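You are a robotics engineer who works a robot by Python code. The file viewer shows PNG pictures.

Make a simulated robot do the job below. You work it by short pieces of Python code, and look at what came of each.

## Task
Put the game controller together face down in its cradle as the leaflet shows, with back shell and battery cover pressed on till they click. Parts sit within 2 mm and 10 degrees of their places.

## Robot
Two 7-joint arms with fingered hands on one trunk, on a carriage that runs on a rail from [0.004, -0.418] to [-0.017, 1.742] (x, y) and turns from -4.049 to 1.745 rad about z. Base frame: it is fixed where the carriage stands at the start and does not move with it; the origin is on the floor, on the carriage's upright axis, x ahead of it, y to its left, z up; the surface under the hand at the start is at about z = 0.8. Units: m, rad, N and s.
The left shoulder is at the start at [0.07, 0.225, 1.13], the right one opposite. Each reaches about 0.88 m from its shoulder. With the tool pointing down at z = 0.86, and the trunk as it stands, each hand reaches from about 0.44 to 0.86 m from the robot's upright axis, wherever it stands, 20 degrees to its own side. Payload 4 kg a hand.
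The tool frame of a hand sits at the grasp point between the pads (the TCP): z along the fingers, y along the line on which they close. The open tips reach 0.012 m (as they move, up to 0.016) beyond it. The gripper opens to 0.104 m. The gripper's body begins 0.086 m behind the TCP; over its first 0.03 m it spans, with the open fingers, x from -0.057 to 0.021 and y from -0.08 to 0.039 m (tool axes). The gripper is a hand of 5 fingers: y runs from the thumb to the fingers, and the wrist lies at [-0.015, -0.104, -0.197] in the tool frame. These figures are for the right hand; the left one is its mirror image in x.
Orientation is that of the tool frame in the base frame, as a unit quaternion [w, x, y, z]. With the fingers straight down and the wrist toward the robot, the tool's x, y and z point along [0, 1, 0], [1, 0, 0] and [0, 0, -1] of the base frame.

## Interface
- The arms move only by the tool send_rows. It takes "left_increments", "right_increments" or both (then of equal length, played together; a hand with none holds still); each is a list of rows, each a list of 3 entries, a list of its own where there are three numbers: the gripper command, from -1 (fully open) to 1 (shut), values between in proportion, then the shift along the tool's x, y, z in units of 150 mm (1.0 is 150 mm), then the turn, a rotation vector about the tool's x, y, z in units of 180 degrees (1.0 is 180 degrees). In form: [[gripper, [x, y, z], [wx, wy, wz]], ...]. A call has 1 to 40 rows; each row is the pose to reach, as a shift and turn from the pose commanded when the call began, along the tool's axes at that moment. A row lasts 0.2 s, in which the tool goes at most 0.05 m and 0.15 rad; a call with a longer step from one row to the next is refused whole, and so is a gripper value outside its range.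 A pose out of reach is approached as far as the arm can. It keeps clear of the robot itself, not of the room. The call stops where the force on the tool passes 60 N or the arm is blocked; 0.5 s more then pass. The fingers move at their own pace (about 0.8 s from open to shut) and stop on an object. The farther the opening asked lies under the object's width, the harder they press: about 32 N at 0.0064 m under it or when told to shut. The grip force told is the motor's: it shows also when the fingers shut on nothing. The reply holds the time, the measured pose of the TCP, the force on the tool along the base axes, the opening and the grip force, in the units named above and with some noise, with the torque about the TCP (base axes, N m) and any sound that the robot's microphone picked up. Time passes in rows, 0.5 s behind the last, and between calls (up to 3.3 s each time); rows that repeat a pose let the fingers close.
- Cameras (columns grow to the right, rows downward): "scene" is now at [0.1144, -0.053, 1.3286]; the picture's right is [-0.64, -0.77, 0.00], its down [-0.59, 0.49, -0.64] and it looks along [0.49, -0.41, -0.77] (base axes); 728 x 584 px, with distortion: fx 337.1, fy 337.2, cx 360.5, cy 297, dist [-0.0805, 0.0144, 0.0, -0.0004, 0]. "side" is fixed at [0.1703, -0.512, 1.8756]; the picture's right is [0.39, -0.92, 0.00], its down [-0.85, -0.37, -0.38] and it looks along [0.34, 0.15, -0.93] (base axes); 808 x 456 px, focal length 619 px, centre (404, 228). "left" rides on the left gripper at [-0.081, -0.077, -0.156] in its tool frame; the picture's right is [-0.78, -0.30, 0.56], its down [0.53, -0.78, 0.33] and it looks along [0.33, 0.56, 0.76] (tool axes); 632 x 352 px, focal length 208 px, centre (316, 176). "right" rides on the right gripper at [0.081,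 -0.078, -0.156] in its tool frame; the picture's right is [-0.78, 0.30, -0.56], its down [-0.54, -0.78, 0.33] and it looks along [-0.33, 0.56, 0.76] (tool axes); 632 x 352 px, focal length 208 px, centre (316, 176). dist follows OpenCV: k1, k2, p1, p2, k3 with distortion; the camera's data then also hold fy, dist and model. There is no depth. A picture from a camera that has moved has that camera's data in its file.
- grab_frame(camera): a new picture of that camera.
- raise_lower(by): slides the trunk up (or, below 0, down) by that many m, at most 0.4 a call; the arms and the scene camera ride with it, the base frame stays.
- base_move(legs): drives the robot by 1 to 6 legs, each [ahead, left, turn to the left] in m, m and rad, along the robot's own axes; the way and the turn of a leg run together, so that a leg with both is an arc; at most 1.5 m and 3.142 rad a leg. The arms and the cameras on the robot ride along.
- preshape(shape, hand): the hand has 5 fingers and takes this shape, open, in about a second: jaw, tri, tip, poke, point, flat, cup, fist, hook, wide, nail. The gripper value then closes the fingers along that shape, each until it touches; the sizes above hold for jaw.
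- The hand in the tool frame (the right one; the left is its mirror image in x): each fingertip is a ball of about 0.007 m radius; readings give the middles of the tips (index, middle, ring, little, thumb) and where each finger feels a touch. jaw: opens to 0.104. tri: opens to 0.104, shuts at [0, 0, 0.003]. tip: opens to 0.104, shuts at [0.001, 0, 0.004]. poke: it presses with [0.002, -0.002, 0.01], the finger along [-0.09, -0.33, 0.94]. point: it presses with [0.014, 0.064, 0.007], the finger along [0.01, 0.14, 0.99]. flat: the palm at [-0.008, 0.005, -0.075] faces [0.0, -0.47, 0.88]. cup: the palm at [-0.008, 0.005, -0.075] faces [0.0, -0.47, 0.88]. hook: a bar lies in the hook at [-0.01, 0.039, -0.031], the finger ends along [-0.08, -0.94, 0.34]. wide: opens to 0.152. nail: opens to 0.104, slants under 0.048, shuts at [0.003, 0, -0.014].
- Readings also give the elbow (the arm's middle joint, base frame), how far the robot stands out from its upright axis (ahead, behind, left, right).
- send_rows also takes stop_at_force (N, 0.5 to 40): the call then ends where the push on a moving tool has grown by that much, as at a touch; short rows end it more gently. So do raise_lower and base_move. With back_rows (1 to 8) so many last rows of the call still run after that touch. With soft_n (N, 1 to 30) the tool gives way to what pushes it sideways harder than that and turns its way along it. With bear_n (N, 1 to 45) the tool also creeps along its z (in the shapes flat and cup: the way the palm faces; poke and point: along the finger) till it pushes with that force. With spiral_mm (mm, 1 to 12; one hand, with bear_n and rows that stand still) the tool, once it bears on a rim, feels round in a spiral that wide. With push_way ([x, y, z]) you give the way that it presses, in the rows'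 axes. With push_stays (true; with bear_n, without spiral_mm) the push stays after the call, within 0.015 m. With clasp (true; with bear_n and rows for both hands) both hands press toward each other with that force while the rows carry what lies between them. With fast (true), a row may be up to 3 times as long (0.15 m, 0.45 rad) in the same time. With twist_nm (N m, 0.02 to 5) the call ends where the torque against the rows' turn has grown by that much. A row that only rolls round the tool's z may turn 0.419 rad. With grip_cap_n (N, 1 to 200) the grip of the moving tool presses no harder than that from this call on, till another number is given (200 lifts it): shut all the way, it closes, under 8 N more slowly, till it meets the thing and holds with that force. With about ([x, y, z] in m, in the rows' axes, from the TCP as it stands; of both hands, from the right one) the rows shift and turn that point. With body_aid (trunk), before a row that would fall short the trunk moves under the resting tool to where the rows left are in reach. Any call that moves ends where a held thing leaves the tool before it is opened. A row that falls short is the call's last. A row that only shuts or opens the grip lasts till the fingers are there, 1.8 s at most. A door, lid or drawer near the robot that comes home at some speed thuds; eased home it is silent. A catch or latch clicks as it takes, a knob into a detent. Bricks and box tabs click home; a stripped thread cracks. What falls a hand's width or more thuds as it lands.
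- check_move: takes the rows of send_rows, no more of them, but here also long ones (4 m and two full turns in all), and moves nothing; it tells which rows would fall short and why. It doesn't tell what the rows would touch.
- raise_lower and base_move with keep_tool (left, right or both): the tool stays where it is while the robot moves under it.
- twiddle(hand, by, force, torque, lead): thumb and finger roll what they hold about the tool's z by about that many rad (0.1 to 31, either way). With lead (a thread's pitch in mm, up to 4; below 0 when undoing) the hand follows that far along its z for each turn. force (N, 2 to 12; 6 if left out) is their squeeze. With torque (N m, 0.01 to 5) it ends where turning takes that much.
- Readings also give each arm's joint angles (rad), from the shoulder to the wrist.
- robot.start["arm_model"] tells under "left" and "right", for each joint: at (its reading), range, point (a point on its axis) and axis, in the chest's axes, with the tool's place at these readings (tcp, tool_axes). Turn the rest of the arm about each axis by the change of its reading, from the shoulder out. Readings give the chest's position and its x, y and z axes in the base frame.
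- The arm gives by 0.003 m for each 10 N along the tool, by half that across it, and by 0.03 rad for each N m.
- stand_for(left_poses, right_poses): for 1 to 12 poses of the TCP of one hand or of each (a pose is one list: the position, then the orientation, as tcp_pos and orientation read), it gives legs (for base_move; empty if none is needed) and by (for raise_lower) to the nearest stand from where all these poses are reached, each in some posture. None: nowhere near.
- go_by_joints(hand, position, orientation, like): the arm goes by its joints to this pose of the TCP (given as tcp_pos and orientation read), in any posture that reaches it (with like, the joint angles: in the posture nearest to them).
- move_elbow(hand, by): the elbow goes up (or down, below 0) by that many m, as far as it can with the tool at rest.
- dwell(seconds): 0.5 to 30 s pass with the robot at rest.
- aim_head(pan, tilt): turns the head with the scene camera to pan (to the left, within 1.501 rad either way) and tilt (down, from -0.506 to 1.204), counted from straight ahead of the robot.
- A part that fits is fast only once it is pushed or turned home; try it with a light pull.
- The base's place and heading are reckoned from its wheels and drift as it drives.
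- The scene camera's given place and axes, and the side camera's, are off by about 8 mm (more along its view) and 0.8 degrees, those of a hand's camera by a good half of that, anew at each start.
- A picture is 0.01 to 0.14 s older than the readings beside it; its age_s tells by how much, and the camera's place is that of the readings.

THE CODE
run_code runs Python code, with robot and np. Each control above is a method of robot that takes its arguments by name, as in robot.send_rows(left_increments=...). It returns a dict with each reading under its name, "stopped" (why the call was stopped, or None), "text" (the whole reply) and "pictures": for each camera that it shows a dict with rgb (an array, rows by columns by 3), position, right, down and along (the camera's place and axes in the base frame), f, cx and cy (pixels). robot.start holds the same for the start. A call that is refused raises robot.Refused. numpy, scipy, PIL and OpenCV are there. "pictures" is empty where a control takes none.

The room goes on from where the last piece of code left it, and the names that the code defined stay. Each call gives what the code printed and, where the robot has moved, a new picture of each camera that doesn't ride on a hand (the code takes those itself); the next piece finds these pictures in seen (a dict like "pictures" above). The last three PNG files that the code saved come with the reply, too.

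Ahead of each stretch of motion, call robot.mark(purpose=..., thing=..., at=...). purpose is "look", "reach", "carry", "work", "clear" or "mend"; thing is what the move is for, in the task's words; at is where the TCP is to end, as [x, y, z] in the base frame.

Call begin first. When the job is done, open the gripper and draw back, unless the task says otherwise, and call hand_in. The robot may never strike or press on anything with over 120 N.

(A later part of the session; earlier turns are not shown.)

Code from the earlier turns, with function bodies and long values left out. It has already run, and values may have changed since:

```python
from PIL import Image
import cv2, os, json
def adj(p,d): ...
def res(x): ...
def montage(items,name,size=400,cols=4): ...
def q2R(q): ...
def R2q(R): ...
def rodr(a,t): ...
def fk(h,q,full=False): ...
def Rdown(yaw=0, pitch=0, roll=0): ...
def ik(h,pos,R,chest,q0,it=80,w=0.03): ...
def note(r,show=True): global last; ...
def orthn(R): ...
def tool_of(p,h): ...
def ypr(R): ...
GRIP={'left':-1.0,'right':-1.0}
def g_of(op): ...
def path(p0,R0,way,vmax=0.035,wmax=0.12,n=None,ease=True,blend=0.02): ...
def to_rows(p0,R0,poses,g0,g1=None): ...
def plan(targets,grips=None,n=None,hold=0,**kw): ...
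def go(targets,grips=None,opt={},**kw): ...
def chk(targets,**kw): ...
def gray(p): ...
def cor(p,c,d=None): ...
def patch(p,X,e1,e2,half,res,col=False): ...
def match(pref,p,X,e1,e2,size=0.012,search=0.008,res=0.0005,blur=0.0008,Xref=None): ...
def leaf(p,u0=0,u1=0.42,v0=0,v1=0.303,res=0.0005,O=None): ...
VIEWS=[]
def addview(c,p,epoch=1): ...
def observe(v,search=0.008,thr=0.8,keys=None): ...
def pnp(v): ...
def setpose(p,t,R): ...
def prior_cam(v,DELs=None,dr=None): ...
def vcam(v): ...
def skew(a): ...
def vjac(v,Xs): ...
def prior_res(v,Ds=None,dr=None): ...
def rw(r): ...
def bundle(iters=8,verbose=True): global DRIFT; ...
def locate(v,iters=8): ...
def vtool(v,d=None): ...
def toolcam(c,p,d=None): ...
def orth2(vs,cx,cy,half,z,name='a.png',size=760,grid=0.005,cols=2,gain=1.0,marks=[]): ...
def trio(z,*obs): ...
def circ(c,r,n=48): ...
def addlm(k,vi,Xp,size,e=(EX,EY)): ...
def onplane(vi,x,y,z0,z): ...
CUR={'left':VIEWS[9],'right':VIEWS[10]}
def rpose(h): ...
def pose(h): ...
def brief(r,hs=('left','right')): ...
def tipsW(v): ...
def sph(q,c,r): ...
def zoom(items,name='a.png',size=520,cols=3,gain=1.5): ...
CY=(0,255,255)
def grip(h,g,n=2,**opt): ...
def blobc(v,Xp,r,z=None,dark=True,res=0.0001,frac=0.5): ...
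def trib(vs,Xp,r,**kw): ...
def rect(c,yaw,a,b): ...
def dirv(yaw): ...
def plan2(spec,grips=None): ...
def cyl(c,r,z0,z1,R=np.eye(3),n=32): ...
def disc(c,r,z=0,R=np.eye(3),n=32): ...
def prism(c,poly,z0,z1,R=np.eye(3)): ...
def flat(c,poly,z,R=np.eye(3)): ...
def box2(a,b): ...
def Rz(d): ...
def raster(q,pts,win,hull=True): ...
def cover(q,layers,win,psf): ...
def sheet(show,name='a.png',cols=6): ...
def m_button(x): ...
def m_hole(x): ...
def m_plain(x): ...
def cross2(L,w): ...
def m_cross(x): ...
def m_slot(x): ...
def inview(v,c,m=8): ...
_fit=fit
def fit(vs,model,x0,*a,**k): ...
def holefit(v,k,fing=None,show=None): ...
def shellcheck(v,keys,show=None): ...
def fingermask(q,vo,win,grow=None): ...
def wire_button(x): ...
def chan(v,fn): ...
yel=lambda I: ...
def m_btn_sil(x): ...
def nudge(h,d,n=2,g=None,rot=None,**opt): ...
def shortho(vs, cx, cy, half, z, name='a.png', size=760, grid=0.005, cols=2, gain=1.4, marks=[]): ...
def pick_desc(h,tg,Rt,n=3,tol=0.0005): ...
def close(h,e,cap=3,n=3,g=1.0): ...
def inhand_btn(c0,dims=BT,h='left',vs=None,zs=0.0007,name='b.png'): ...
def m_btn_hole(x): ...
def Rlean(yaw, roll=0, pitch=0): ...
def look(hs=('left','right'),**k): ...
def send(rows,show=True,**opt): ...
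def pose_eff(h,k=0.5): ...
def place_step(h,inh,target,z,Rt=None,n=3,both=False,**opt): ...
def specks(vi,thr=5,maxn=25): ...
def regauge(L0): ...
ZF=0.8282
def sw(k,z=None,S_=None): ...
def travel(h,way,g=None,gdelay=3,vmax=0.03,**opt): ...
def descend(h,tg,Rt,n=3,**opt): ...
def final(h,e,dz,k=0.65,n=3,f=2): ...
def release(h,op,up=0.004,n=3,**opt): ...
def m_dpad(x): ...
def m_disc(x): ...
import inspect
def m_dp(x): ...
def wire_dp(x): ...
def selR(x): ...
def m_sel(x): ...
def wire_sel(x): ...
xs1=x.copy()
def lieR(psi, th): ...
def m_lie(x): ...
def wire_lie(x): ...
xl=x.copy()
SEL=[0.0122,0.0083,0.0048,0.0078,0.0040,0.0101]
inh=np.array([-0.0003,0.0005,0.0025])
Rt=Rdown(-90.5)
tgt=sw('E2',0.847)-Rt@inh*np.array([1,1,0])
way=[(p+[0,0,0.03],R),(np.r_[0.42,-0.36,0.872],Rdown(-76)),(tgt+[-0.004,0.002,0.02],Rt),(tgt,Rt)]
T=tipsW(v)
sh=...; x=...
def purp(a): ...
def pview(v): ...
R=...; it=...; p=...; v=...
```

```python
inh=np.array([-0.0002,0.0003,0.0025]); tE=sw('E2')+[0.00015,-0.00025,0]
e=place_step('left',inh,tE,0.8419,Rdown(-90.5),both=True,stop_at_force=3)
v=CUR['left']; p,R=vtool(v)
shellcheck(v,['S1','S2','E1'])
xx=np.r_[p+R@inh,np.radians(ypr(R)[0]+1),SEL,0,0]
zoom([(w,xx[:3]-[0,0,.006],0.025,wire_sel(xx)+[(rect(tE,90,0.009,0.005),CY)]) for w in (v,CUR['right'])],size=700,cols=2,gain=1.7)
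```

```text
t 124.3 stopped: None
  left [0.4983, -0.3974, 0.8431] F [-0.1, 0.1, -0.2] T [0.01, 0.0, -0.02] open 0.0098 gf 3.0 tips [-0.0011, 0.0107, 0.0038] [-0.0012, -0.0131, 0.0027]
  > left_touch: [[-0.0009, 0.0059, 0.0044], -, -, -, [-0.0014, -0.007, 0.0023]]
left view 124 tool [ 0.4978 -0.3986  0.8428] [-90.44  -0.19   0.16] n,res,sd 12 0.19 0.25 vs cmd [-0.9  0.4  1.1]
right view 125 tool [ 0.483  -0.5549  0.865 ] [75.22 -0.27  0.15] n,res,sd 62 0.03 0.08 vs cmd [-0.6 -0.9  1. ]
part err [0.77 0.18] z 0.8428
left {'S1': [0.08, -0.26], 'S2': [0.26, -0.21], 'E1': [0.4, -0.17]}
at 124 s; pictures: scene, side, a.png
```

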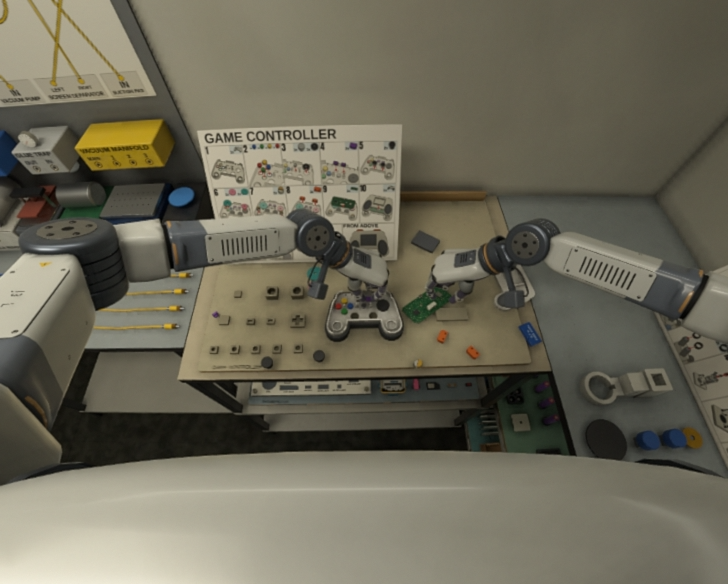

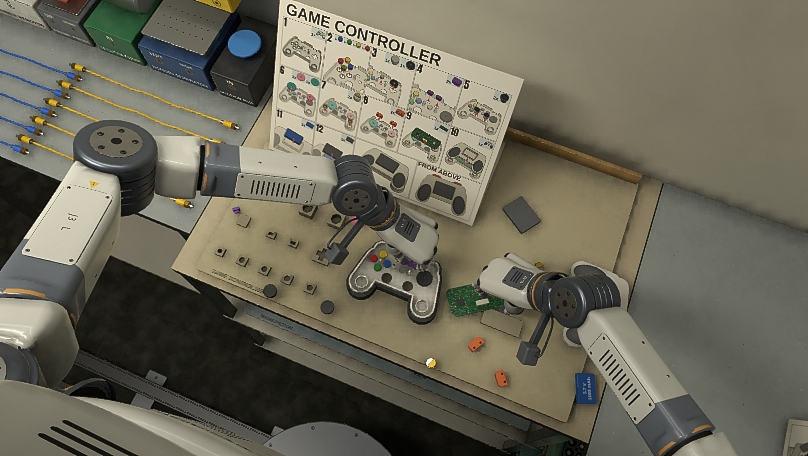

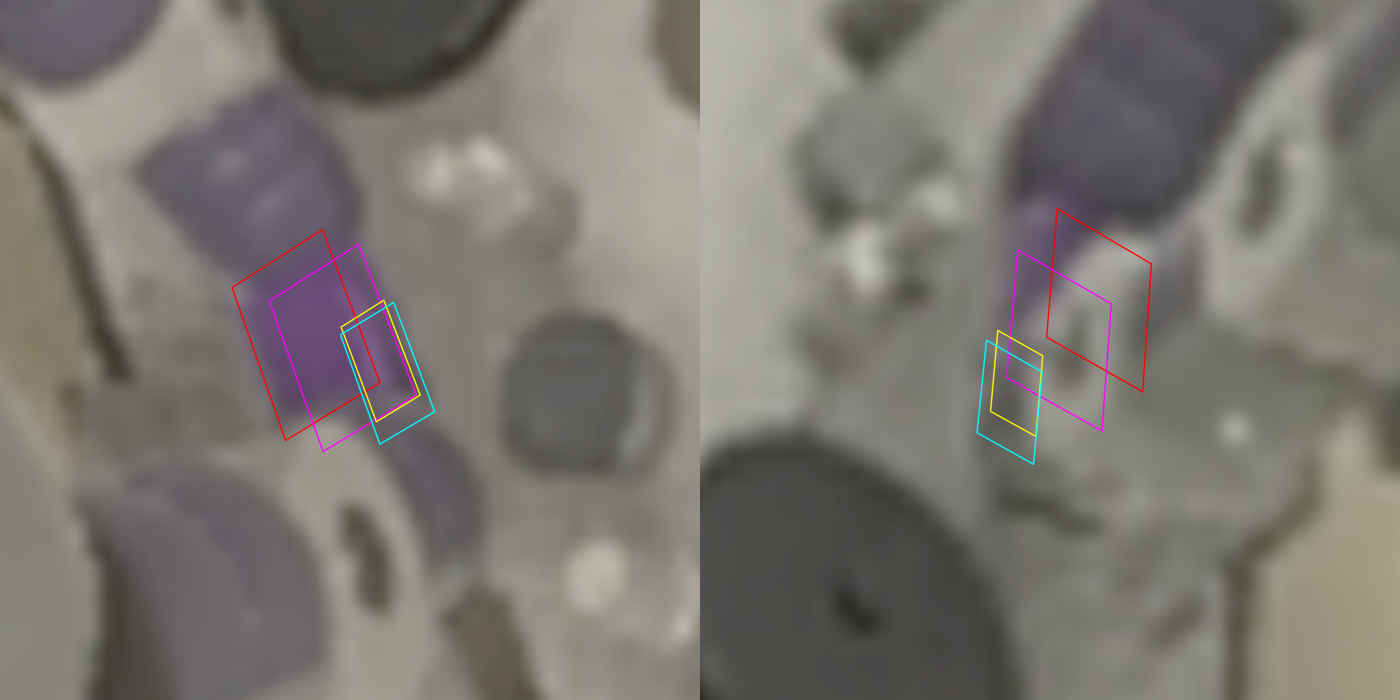

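```python
purf=lambda I:np.clip(((I[...,0]+I[...,2])/2-I[...,1])/(I.mean(2)+20)*400+40,0,255)
def capsW(v,j,q=None,grow=0):
    q=vcam(v) if q is None else q; p,R=vtool(v); t=v['tips'][j]; r=0.0063 if j==0 else 0.0077; sg=1 if j==0 else -1
    d=np.array([0,sg*0.35,-0.94]); return np.vstack([sph(q,R@(t+d*s)+p,r+grow) for s in (0,0.012)])
def inhand_sel(v,c0,yaw0=0,tilt=False,zs=0.0003,name='b.png'):
    p,R=vtool(v); w=chan(v,purf); ix=capsW(v,0); th=capsW(v,4,grow=-0.0002)
    def m(x):
        c=x[:3]; Rb=selR(x); return [ix,(prism(c,box2(x[7],x[8]),-x[9],-x[6],Rb)),prism(c,box2(x[4],x[5]),-x[6],0,Rb),th]
    sh=[]; x=_fit([w],m,np.r_[p+R@c0,np.radians(ypr(R)[0]+yaw0),SEL,0,0],[2e-4]*3+[0.02]+[0]*6+([0.02]*2 if tilt else [0,0]),prior=[.002,.002,zs,.1]+[1]*6+[.1,.1],show=sh,roi=lambda x:prism(x[:3],box2(x[4],x[5]),-x[6],0,selR(x)),margin=3)
    ih=R.T@(x[:3]-p); print('inh',(ih*1000).round(2),'yaw rel',round(np.degrees(x[3])-ypr(R)[0],1),'tips',(v['tips'][[0,4]].mean(0)*1000).round(2)); return ih,x,sh
S_=[]
for i in (120,122,124):
    ih,x,sh=inhand_sel(VIEWS[i],np.array([-0.0002,0.0,0.0025])); S_+=sh
sheet(S_,'a.png',3)
```

```text
fit [0.36185, -0.33386, 0.82008, -1.14416, 0.0122, 0.0083, 0.0048, 0.0078, 0.004, 0.0101, 0.0, 0.0] sd [0.21, 0.11, 0.27, 10.61, 0.0, 0.0, 0.0, 0.0, 0.0, 0.0, 0.0, 0.0] rms [np.float64(7.3)]
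inh [0.22 0.05 2.56] yaw rel -1.9 tips [-0.5  0.1  3.4]
fit [0.49843, -0.39682, 0.84247, -1.55351, 0.0122, 0.0083, 0.0048, 0.0078, 0.004, 0.0101, 0.0, 0.0] sd [0.13, 0.21, 0.27, 12.0, 0.0, 0.0, 0.0, 0.0, 0.0, 0.0, 0.0, 0.0] rms [np.float64(7.4)]
inh [-0.23 -0.27  2.88] yaw rel 1.4 tips [-1.   -0.25  3.5 ]
fit [0.4976, -0.39799, 0.83988, -1.56639, 0.0122, 0.0083, 0.0048, 0.0078, 0.004, 0.0101, 0.0, 0.0] sd [0.1, 0.12, 0.2, 10.57, 0.0, 0.0, 0.0, 0.0, 0.0, 0.0, 0.0, 0.0] rms [np.float64(6.9)]
inh [-0.19 -0.62  2.88] yaw rel 0.7 tips [-1.15 -1.2   3.25]
at 124 s; pictures: a.png
```

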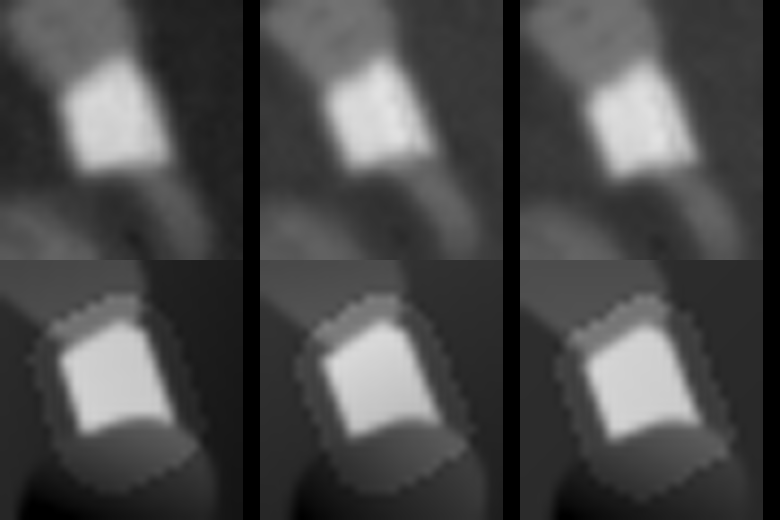

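```python
inh=np.array([-0.0003,-0.0007,0.0027]); p,R=vtool(CUR['left']); e=tE-(p+R@inh); print(e[:2]*1000)
final('left',e,0.003,k=0.75)
v=CUR['left']; ih,x,sh=inhand_sel(v,inh); print((tE-x[:3])*1000); shellcheck(v,['S1','S2','E1'])
zoom([(w,x[:3]-[0,0,.006],0.025,wire_sel(x)+[(rect(tE,90,0.009,0.005),CY)]) for w in (v,CUR['right'])],size=700,cols=2,gain=1.7)
```

```text
[ 0.8571 -0.8204]
t 125.7 stopped: stopped in row 3 (left hand): the force on the tool changed by as much as was asked; the commanded pose now lies on the row's line, as far along as the tool got
  left [0.4977, -0.3992, 0.841] F [-0.2, -0.2, 0.6] T [-0.01, 0.02, 0.01] open 0.0099 gf 2.4 tips [-0.0011, 0.0107, 0.0038] [-0.0012, -0.0131, 0.0027]
  > left_touch: [[-0.0006, 0.0061, 0.0037], -, -, -, [-0.0018, -0.0069, 0.0033]]
  > stopped in row 3 (left hand): the force on the tool changed by as much as was asked; the commanded pose now lies on the row's line, as far along as the tool got
left view 126 tool [ 0.498  -0.3995  0.8401] [-90.41  -0.17   0.18] n,res,sd 12 0.2 0.24 vs cmd [-0.1  0.1  0. ]
right view 127 tool [ 0.4829 -0.5549  0.865 ] [75.22 -0.27  0.15] n,res,sd 62 0.03 0.07 vs cmd [-0.6 -1.   1. ]
fit [0.49791, -0.39851, 0.83737, -1.57187, 0.0122, 0.0083, 0.0048, 0.0078, 0.004, 0.0101, 0.0, 0.0] sd [0.12, 0.12, 0.22, 9.76, 0.0, 0.0, 0.0, 0.0, 0.0, 0.0, 0.0, 0.0] rms [np.float64(7.0)]
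inh [-0.11 -1.04  2.71] yaw rel 0.4 tips [-1.15 -1.2   3.25]
[ 0.4455 -0.2245 -9.1746]
left {'S1': [0.09, -0.19], 'S2': [0.21, -0.17], 'E1': [0.31, -0.09]}
at 126 s; pictures: scene, side, a.png
```

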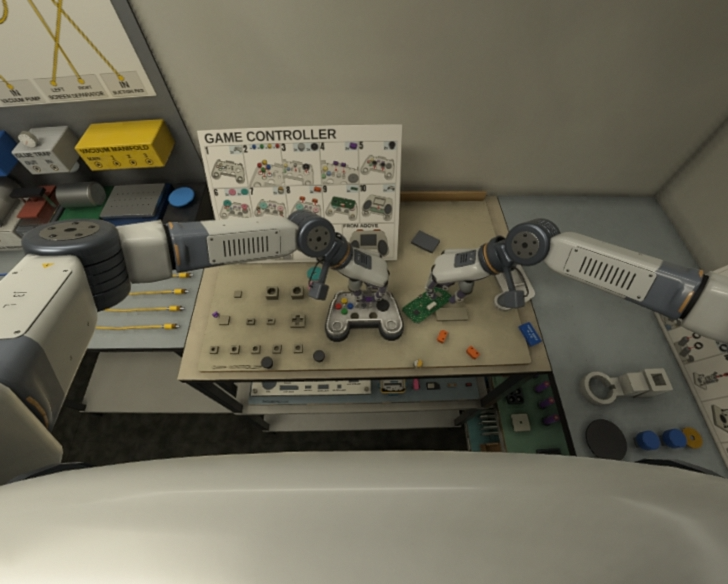

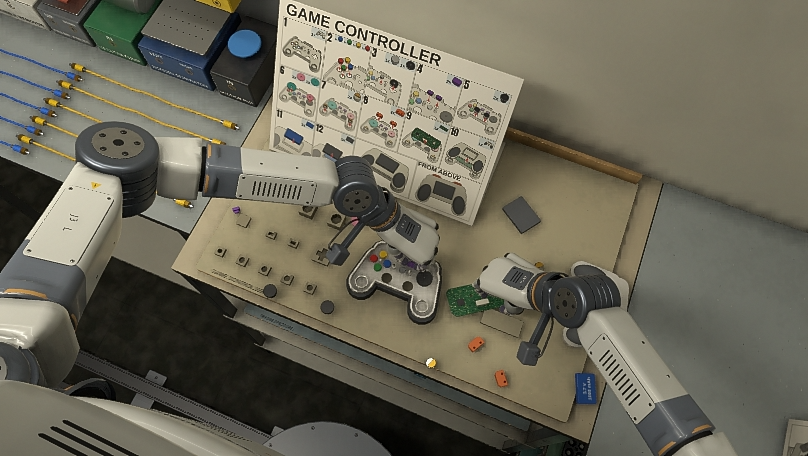

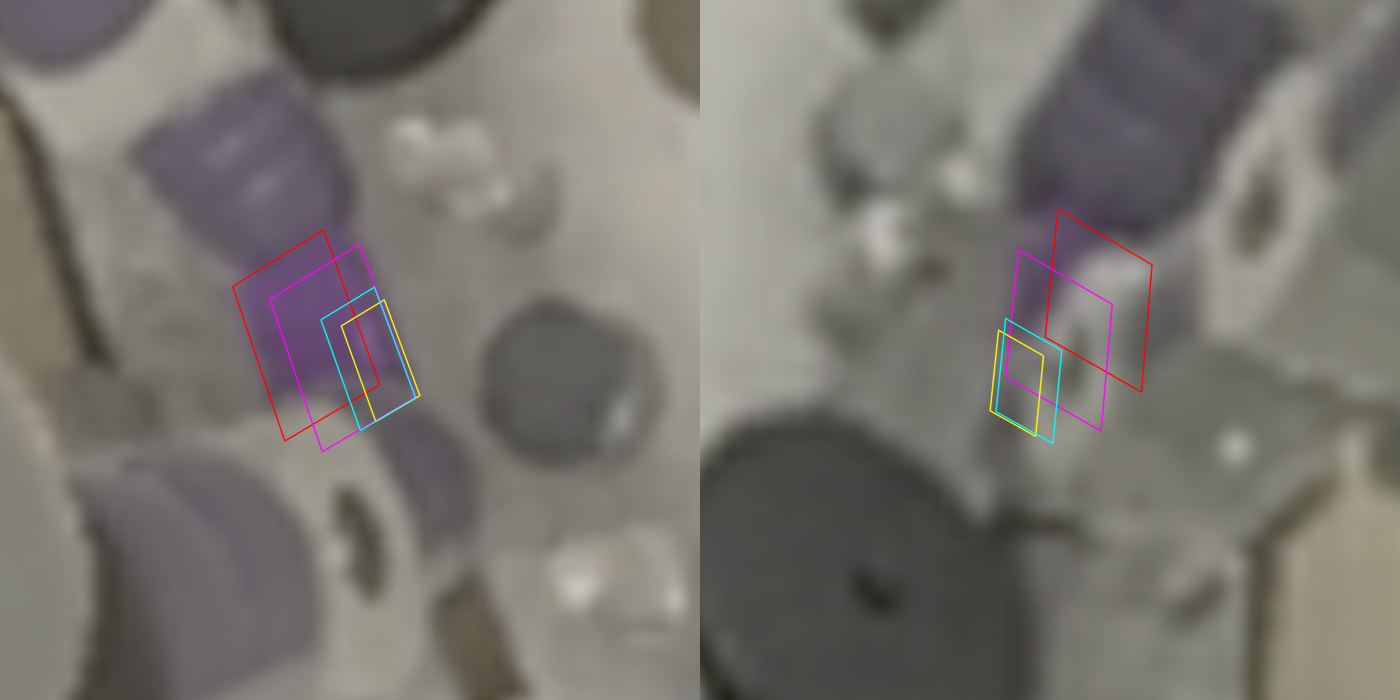

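```python
robot.mark(purpose='clear',thing='purple select button',at=[0.498,-0.3995,0.845])
release('left',0.017,up=0.005)
look(n=6)
x=fit([CUR['left'],CUR['right']],m_sel,np.r_[sw('E2',ZF+0.0048),np.radians(-89.5),SEL[:5],0.0049,0,0],[2e-4]*3+[0.02]+[0]*8,fing=[CUR['left']],show=(sh:=[])); print((x[:3]-sw('E2'))*1000,np.degrees(x[3]))
zoom([(w,x[:3],0.025,wire_sel(x)[:2]) for w in (CUR['left'],CUR['right'])],size=700,cols=2,gain=1.7)
```

```text
t 127.3 stopped: None
  left [0.4995, -0.399, 0.8465] F [-0.4, 0.5, 0.2] T [-0.03, 0.0, 0.02] open 0.0174 gf 0.2 tips [-0.0001, 0.0159, 0.0042] [-0.0018, -0.0161, 0.0026]
left view 128 tool [ 0.4981 -0.3994  0.8461] [-90.41  -0.16   0.24] n,res,sd 15 0.2 0.17 vs cmd [0.  0.2 1.1]
right view 129 tool [ 0.4829 -0.5549  0.865 ] [75.23 -0.27  0.14] n,res,sd 61 0.03 0.08 vs cmd [-0.6 -1.   1. ]
fit [0.4988, -0.39901, 0.83309, -1.55264, 0.0122, 0.0083, 0.0048, 0.0078, 0.004, 0.0049, 0.0, 0.0] sd [0.1, 0.12, 0.16, 15.81, 0.0, 0.0, 0.0, 0.0, 0.0, 0.0, 0.0, 0.0] rms [np.float64(3.1), np.float64(5.3)]
[ 0.5922 -0.5294  4.8921] -88.95947145563352
at 127 s; pictures: scene, side, a.png
```

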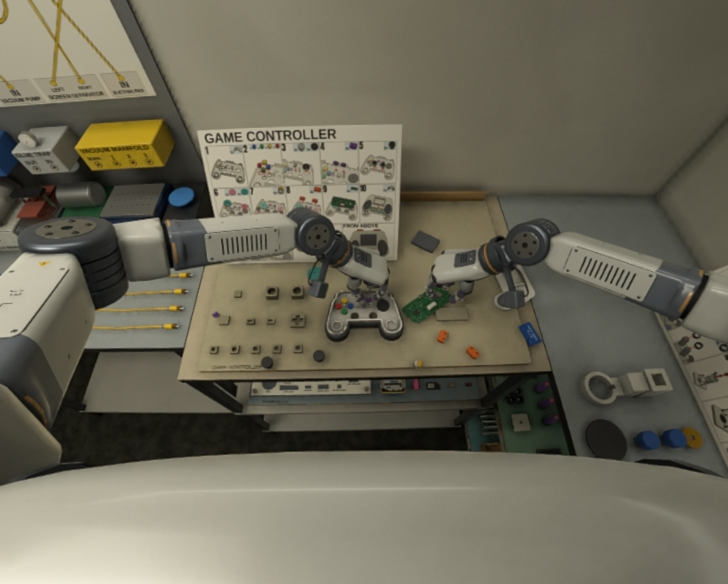

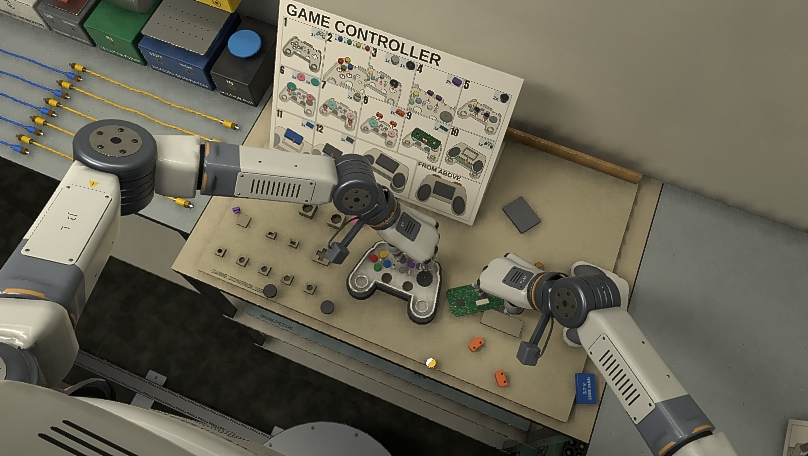

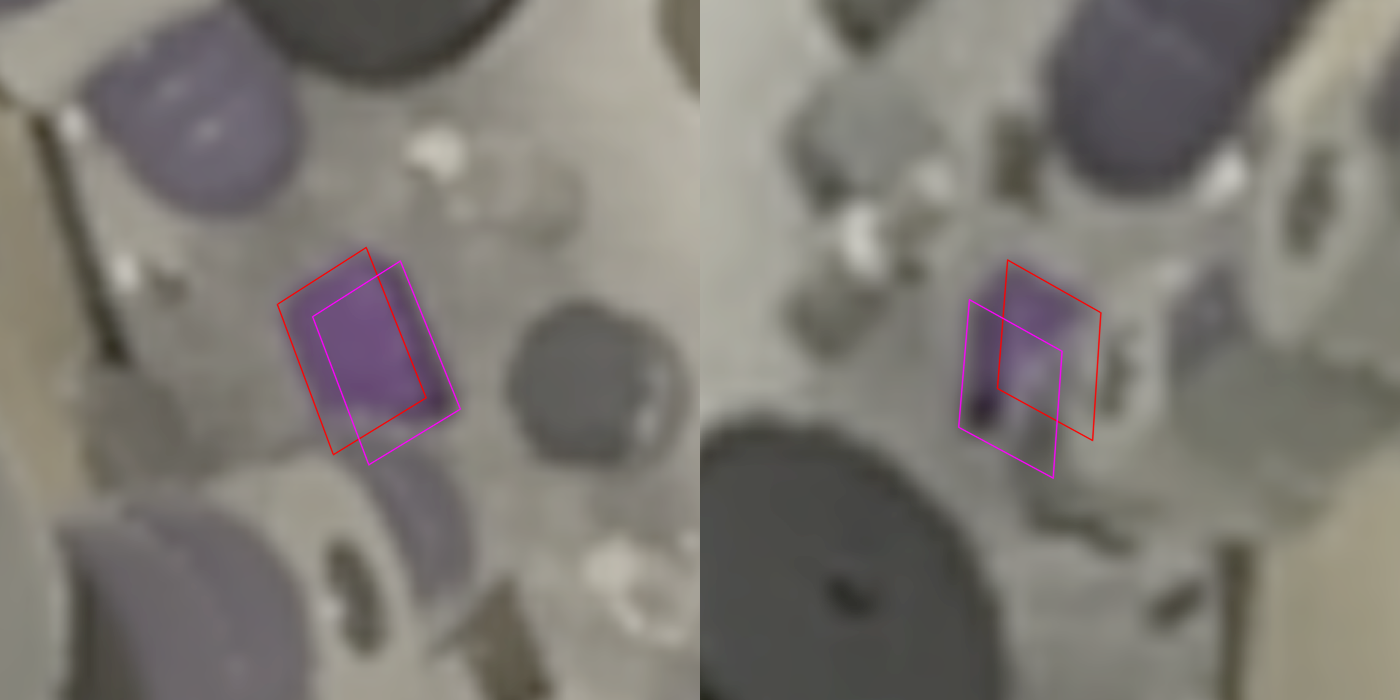

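```python
pg=np.array([0.4760,-0.0540,0.8178])
for al in (30,40,45,50):
    Rg=Rlean(-50,al); tcp=pg-Rg@[-0.0005,0.0003,0.0035]
    p,R=pose('left')
    way=[(p+[0,0.005,0.03],R),(np.r_[0.48,-0.2,0.89],Rlean(-65,al/2)),(tcp+[0,0,0.02],Rg),(tcp,Rg)]
    r=robot.check_move(**plan({'left':way})); print(al,r['text'][:300])
    print(' wrist',(tcp+Rg@[0.015,-0.104,-0.197]).round(3),'cam',(tcp+Rg@[-0.081,-0.077,-0.156]).round(3))
```

```text
30 every row is in reach
left fingertips at the last pose, as now bent (base frame): [[0.488, -0.065, 0.818], [0.5, -0.029, 0.859], [0.513, -0.015, 0.857], [0.522, -0.006, 0.857], [0.467, -0.041, 0.819]]
 wrist [0.496 0.099 0.984] cam [0.434 0.012 0.996]
40 every row is in reach
left fingertips at the last pose, as now bent (base frame): [[0.488, -0.065, 0.818], [0.505, -0.025, 0.852], [0.517, -0.011, 0.848], [0.526, -0.002, 0.845], [0.467, -0.041, 0.819]]
 wrist [0.517 0.116 0.961] cam [0.458 0.031 0.992]
45 every row is in reach
left fingertips at the last pose, as now bent (base frame): [[0.488, -0.066, 0.817], [0.508, -0.023, 0.849], [0.519, -0.009, 0.842], [0.528, -0.001, 0.839], [0.467, -0.041, 0.819]]
 wrist [0.526 0.124 0.949] cam [0.469 0.041 0.988]
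50 every row is in reach
left fingertips at the last pose, as now bent (base frame): [[0.488, -0.066, 0.818], [0.509, -0.022, 0.845], [0.521, -0.008, 0.837], [0.529, 0.0, 0.832], [0.467, -0.041, 0.819]]
 wrist [0.534 0.131 0.935] cam [0.48  0.05  0.982]
at 127 s; pictures: scene, side
```

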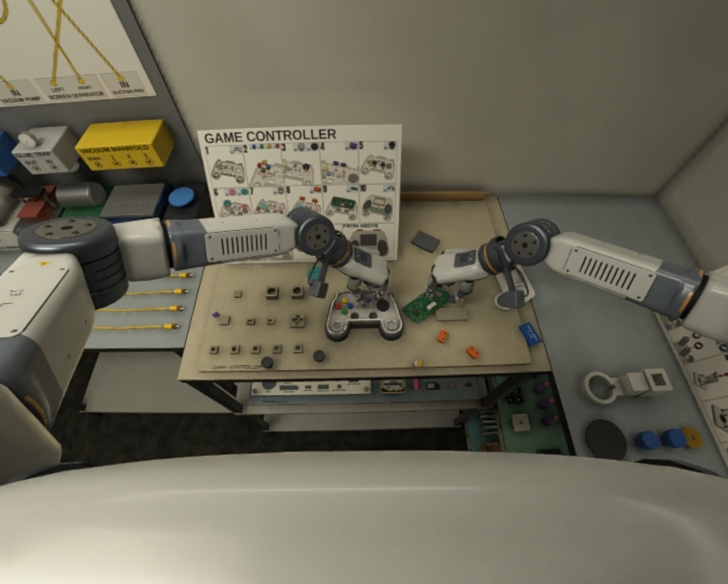

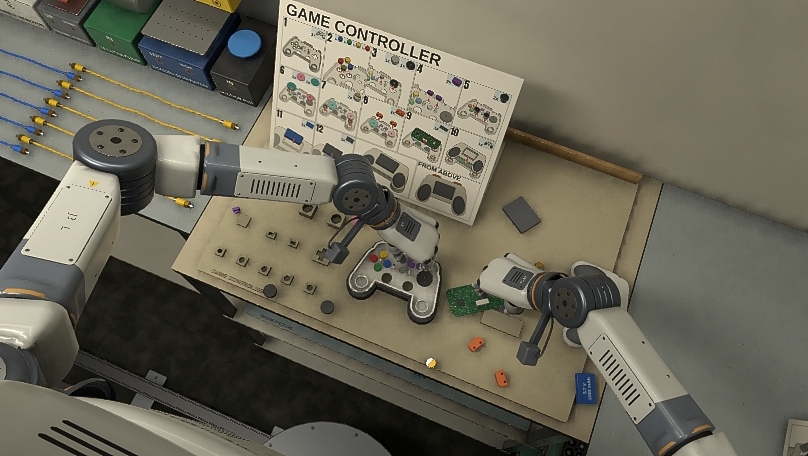

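```python
chest=np.array(last['chest position']); q=np.array(last['left_joint angles'])
def follow(h,way,q,p,R):
    worst=9;we=0
    for pp,RR in path(p,R,way):
        q,err,mg,P=ik(h,pp,RR,chest,q,it=30); worst=min(worst,mg.min()); we=max(we,err)
    return q,we,worst,mg,P
p,R=pose('left'); al=47; Rg=Rlean(-50,al); tcp=pg-Rg@[-0.0005,0.0003,0.0035]
way=[(p+[0,0.005,0.03],R),(np.r_[0.48,-0.2,0.89],Rlean(-65,al/2)),(tcp+[0,0,0.02],Rg),(tcp,Rg)]
q1,we,wo,mg,P=follow('left',way,q,p,R); print(q1.round(2),we,wo,mg.round(2),P[3].round(2))
for pos,yw in (((0.385,-0.385),-75),((0.385,-0.385),-55),((0.385,-0.385),-90),((0.49,-0.13),-50),((0.49,-0.13),-80)):
    Rs=Rlean(yw,al-90); w2=[(tcp+[0,0,0.04],Rg),(np.r_[pos,0.87],Rs),(np.r_[pos,0.82],Rs)]
    q2,we,wo,mg,P=follow('left',w2,q1,tcp,Rg); print(pos,yw,q2.round(2),round(we,4),round(wo,2),mg.round(2),P[3].round(2),(np.r_[pos,0.82]+Rs@[-0.081,-0.077,-0.156]).round(3))
    ps=path(p,R,way+w2,vmax=0.06,wmax=0.25); print('   ',robot.check_move(left_increments=to_rows(p,R,ps,GRIP['left']))['text'][:200].split('\n')[0])
```

```text
[ 0.64  0.63 -0.58  0.6   1.82 -1.6  -1.03] 2.8324209183521347e-16 0.40286318288489076 [1.79 1.03 1.99 0.56 1.04 0.4  1.97] [0.25 0.04 1.08]
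(0.385, -0.385) -75 [ 0.03  0.42 -1.07  1.97 -0.37 -0.83 -0.23] 0.0 0.35 [1.18 0.83 1.49 0.54 2.49 1.17 2.77] [ 0.09 -0.03  0.98] [ 0.205 -0.353  0.879]
    every row is in reach
(0.385, -0.385) -55 [-0.02  0.25 -1.07  1.9  -0.68 -1.09  0.04] 0.0 0.35 [1.13 0.65 1.49 0.62 2.18 0.92 2.96] [ 0.08 -0.09  0.96] [ 0.205 -0.417  0.879]
    every row is in reach
(0.385, -0.385) -90 [ 0.06  0.51 -1.02  1.98 -0.   -0.66 -0.61] 0.0 0.37 [1.21 0.91 1.55 0.53 2.86 1.35 2.39] [ 0.1  -0.    0.99] [ 0.219 -0.308  0.879]
    every row is in reach
(0.49, -0.13) -50 [ 0.01  0.77 -0.7   1.92 -0.21 -0.71  0.04] 0.0 0.41 [1.16 1.18 1.87 0.6  2.65 1.3  2.96] [0.09 0.07 1.05] [ 0.314 -0.177  0.879]
    every row is in reach
(0.49, -0.13) -80 [ 0.06  0.95 -0.7   1.81  0.86 -0.29 -1.1 ] 0.0 0.41 [1.21 1.35 1.87 0.7  2.   1.71 1.91] [0.1  0.12 1.09] [ 0.314 -0.083  0.879]
    every row is in reach
at 127 s; pictures: scene, side
```

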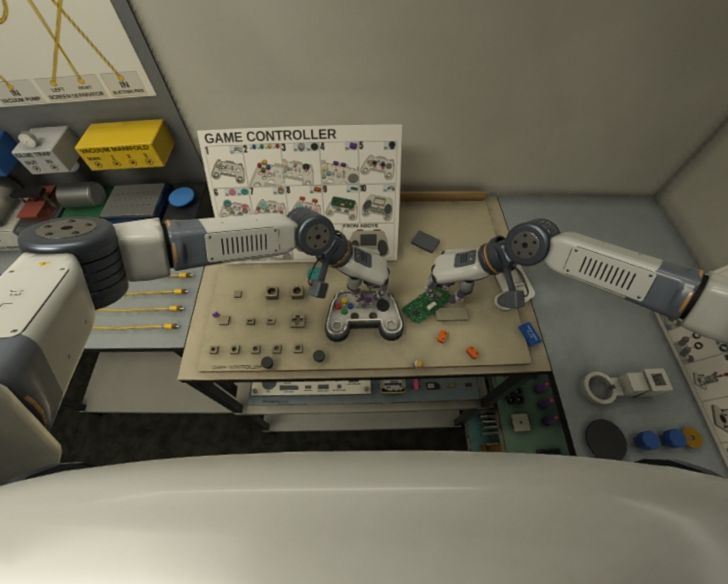

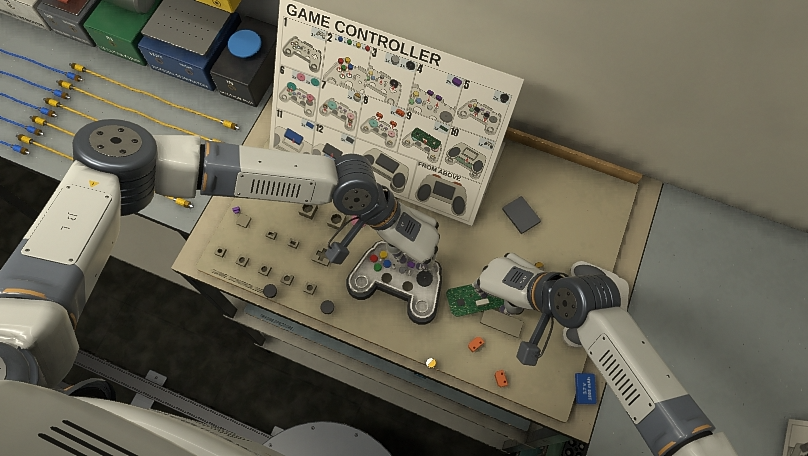

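```python
robot.mark(purpose='reach',thing='second purple select button',at=[float(a) for a in tcp])
way=[(p+[0,0.005,0.03],R),(np.r_[0.48,-0.2,0.89],Rlean(-65,al/2)),(tcp+[0,0,0.022],Rg)]
travel('left',way,g=g_of(0.020),gdelay=3,vmax=0.035)
look(('left',),n=6); v=CUR['left']; T=tipsW(v); print(T.round(4))
x0=np.r_[xl[:4],SEL,0.0]
x=fit([v],m_lie,x0,[2e-4]*2+[0,0.02]+[0]*7,fing=[v],show=(sh:=[])); print(np.degrees(x[3]))
zoom([(v,x[:3],0.035,wire_lie(x)),(v,x[:3],0.035,wire_lie(x0))],size=700,cols=2)
Image.fromarray(cv2.resize(vcam(v)['rgb'],None,fx=2,fy=2,interpolation=cv2.INTER_CUBIC)).save('b.png')
```

```text
t 130.4 stopped: None
  left [0.4815, -0.0513, 0.8434] F [0.0, 0.3, 0.5] T [-0.02, 0.02, -0.03] open 0.0193 gf 0.0 tips [-0.0001, 0.0159, 0.0042] [-0.0002, -0.0179, 0.0031]
left view 130 tool [ 0.48   -0.0525  0.8428] [-49.83  -0.01 -46.69] n,res,sd 25 0.16 0.13 vs cmd [ 1.8 -0.5  1.4]
[[ 0.4878 -0.0667  0.84  ]
 [ 0.5085 -0.024   0.8687]
 [ 0.5195 -0.0101  0.8635]
 [ 0.5285 -0.0014  0.8592]
 [ 0.4666 -0.0404  0.8409]]
fit [0.47687, -0.05274, 0.81392, -2.38746, 0.0122, 0.0083, 0.0048, 0.0078, 0.004, 0.0101, 0.0] sd [0.16, 0.14, 0.0, 28.38, 0.0, 0.0, 0.0, 0.0, 0.0, 0.0, 0.0] rms [np.float64(5.0)]
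-136.79110359031856
at 130 s; pictures: scene, side, a.png, b.png
```

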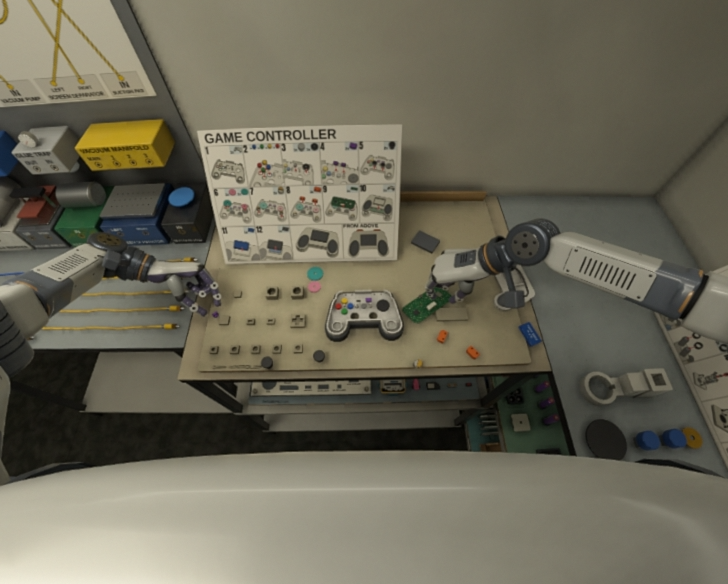

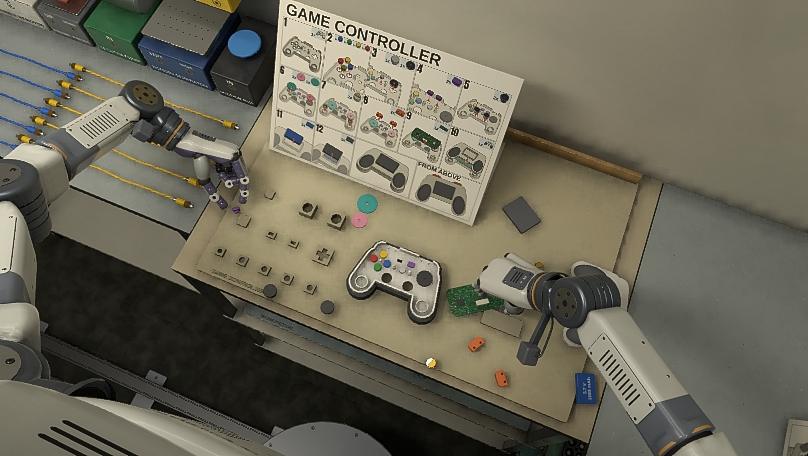

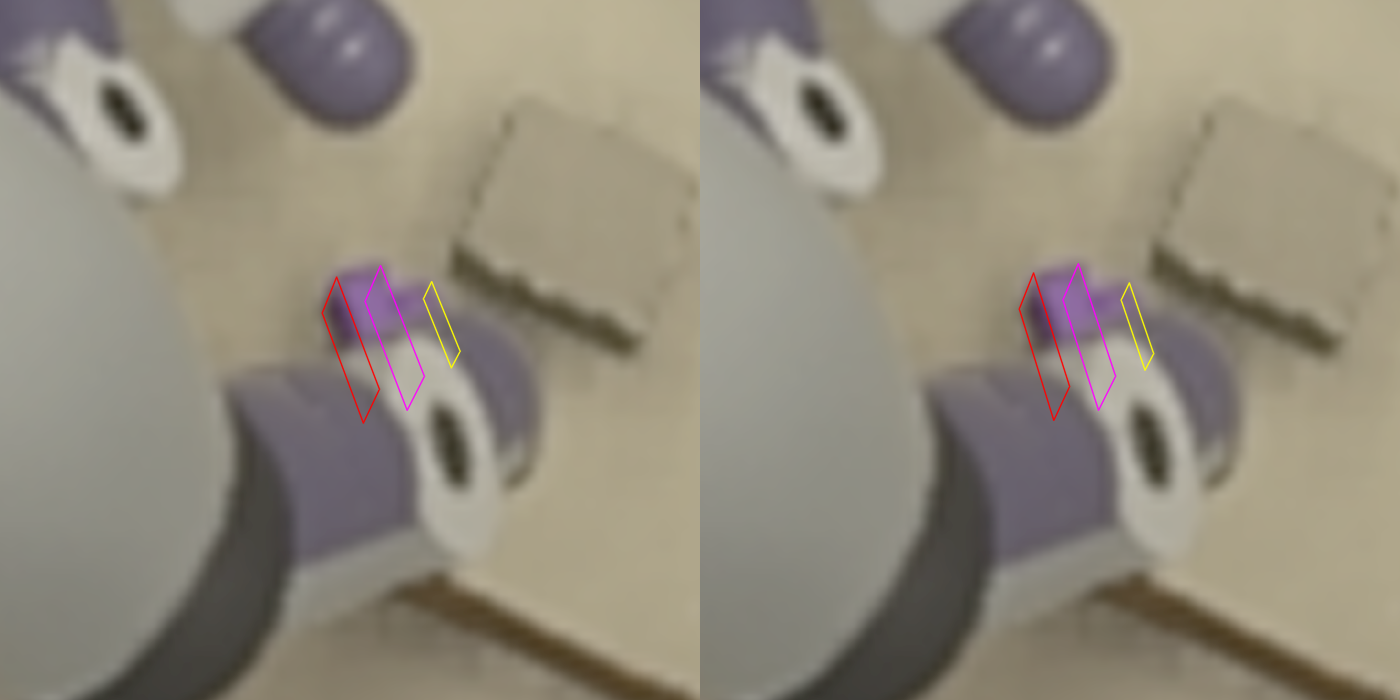

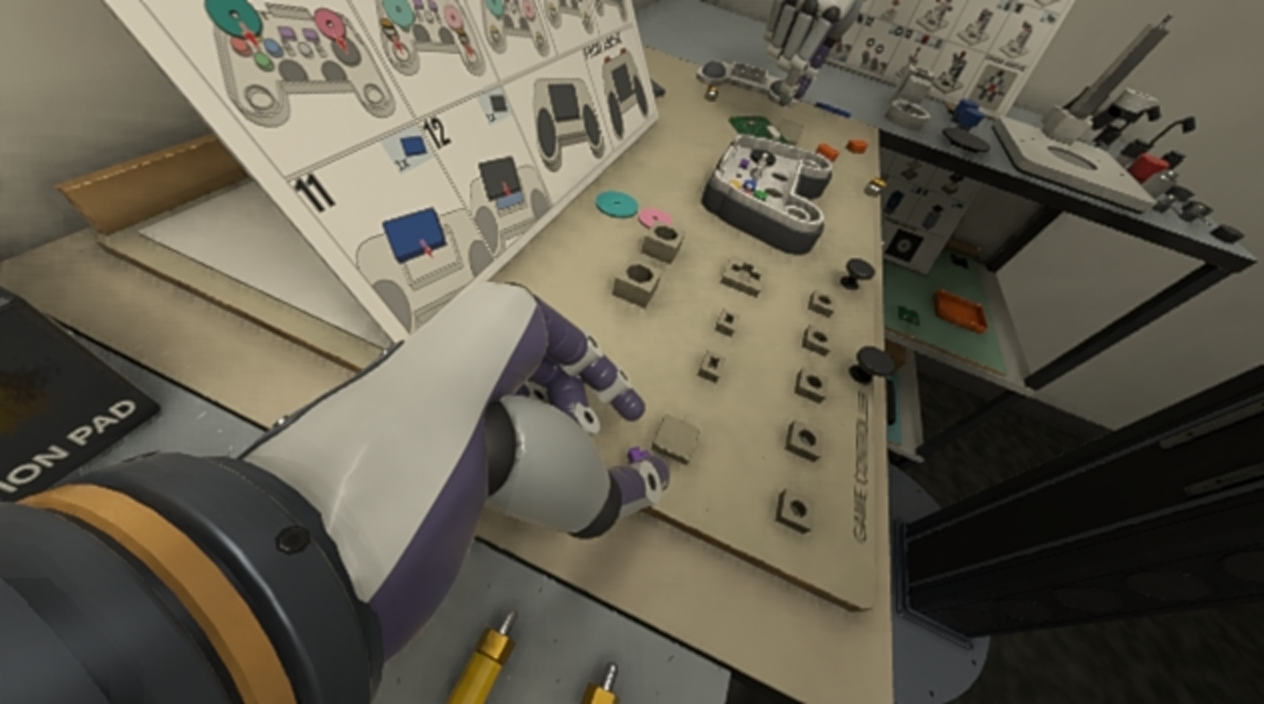

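```python
xl2=np.r_[0.4772,-0.0528,0.81415,np.radians(-139),SEL,0.0]
Rg=Rlean(-49,al); PC=np.array([-0.0006,0.0,0.0035])
pg=xl2[:3]+0.0024*dirv(-139); pg[2]=0.8182
tcp=pg-Rg@PC
e=descend('left',tcp,Rg,stop_at_force=3)
v=CUR['left']; T=tipsW(v); print(T.round(4))
x=fit([v],m_lie,xl2,[2e-4]*2+[0,0.02]+[0]*7,fing=[v],show=(sh:=[])); print(np.degrees(x[3]))
zoom([(v,x[:3],0.025,wire_lie(x)+[(sph(vcam(v),T[0],.0063),CY),(sph(vcam(v),T[4],.0077),CY)]),(v,x[:3],0.025,[])],size=700,cols=2)
```

```text
t 131.6 stopped: None
  left [0.4783, -0.0518, 0.8219] F [-0.7, 0.2, 0.9] T [0.0, 0.02, -0.01] open 0.0198 gf 0.1 tips [-0.0001, 0.0159, 0.0042] [-0.0002, -0.0179, 0.0031]
  > left_touch: [-, -, -, -, [0.0058, -0.0203, 0.012]]
left view 131 tool [ 0.4783 -0.052   0.8219] [-49.39   0.41 -47.13] n,res,sd 34 0.16 0.11 vs cmd [1.7 0.2 2.4]
err [-0.66 -0.42 -1.74]
[[ 0.4862 -0.0661  0.819 ]
 [ 0.5068 -0.0233  0.8475]
 [ 0.5178 -0.0093  0.8421]
 [ 0.5266 -0.0006  0.8378]
 [ 0.4648 -0.04    0.8201]]
fit [0.47759, -0.05312, 0.81415, -2.43615, 0.0122, 0.0083, 0.0048, 0.0078, 0.004, 0.0101, 0.0] sd [0.07, 0.09, 0.0, 12.66, 0.0, 0.0, 0.0, 0.0, 0.0, 0.0, 0.0] rms [np.float64(5.7)]
-139.5809949526452
at 132 s; pictures: scene, side, a.png
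```

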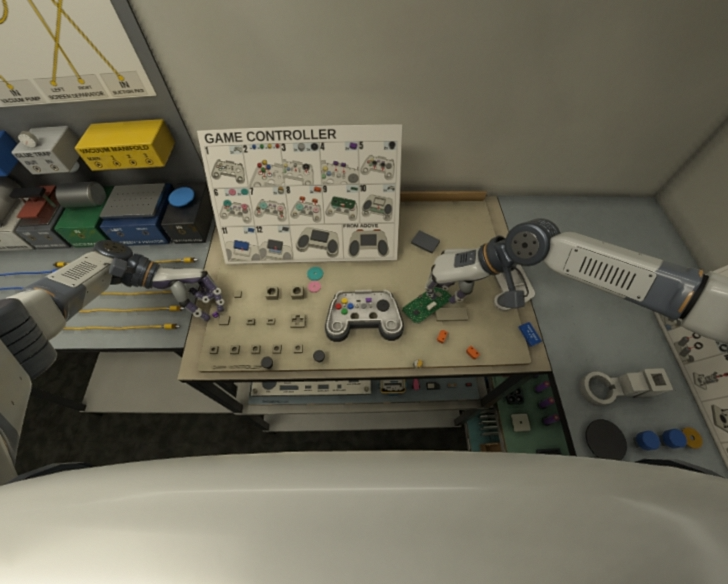

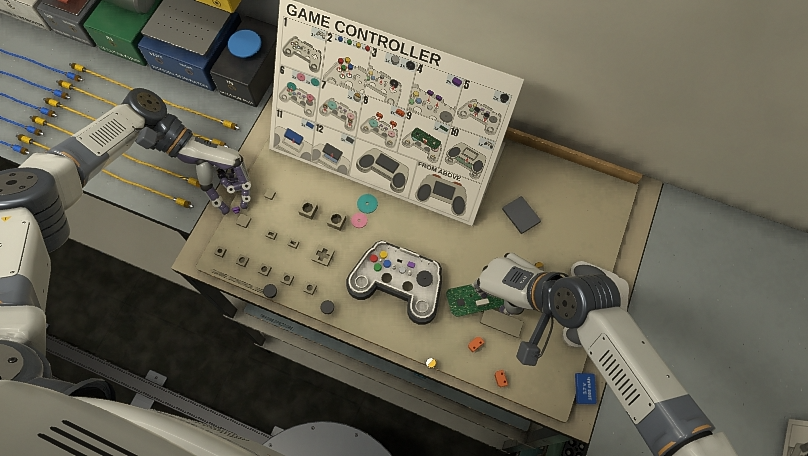

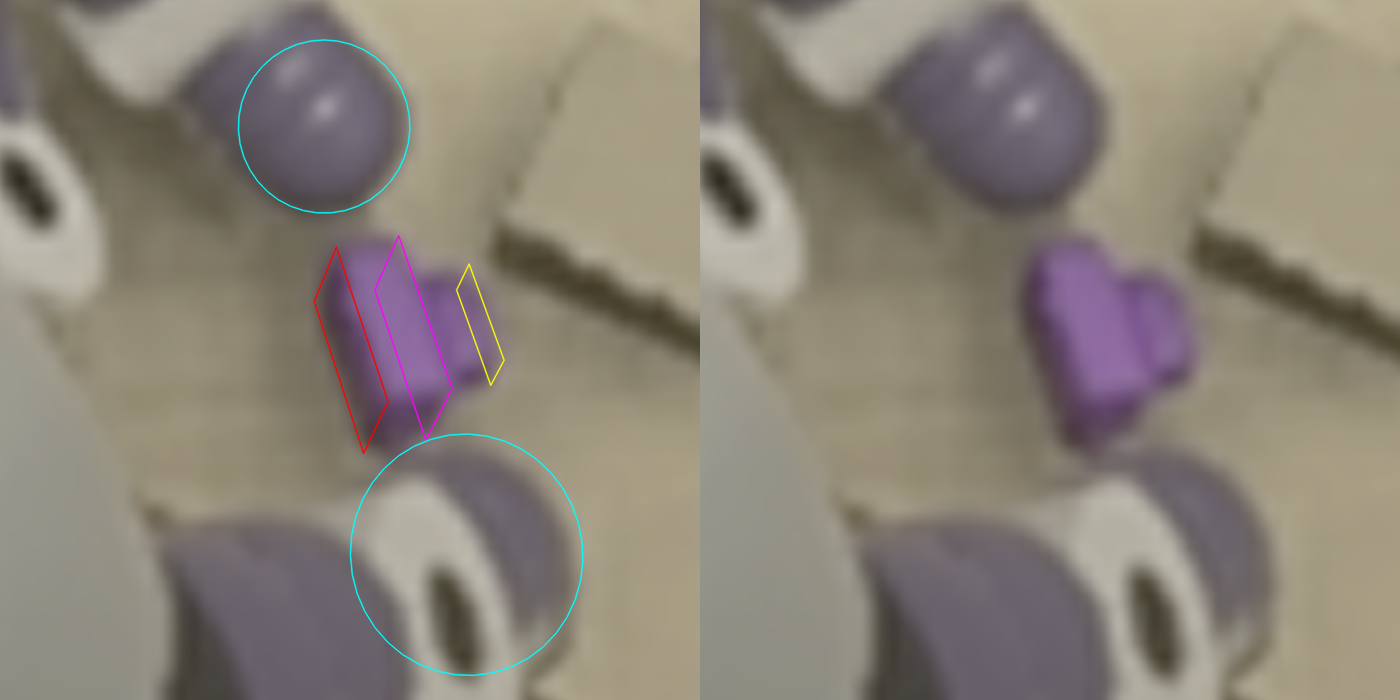

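```python
orth2([VIEWS[131],VIEWS[130],VIEWS[92],VIEWS[34]],0.468,-0.055,0.04,0.810,'a.png',size=700)
orth2([VIEWS[131],VIEWS[130],VIEWS[92],VIEWS[34]],0.462,-0.075,0.022,0.815,'b.png',size=600,grid=0.005)
```

```text
at 132 s; pictures: a.png, b.png
```

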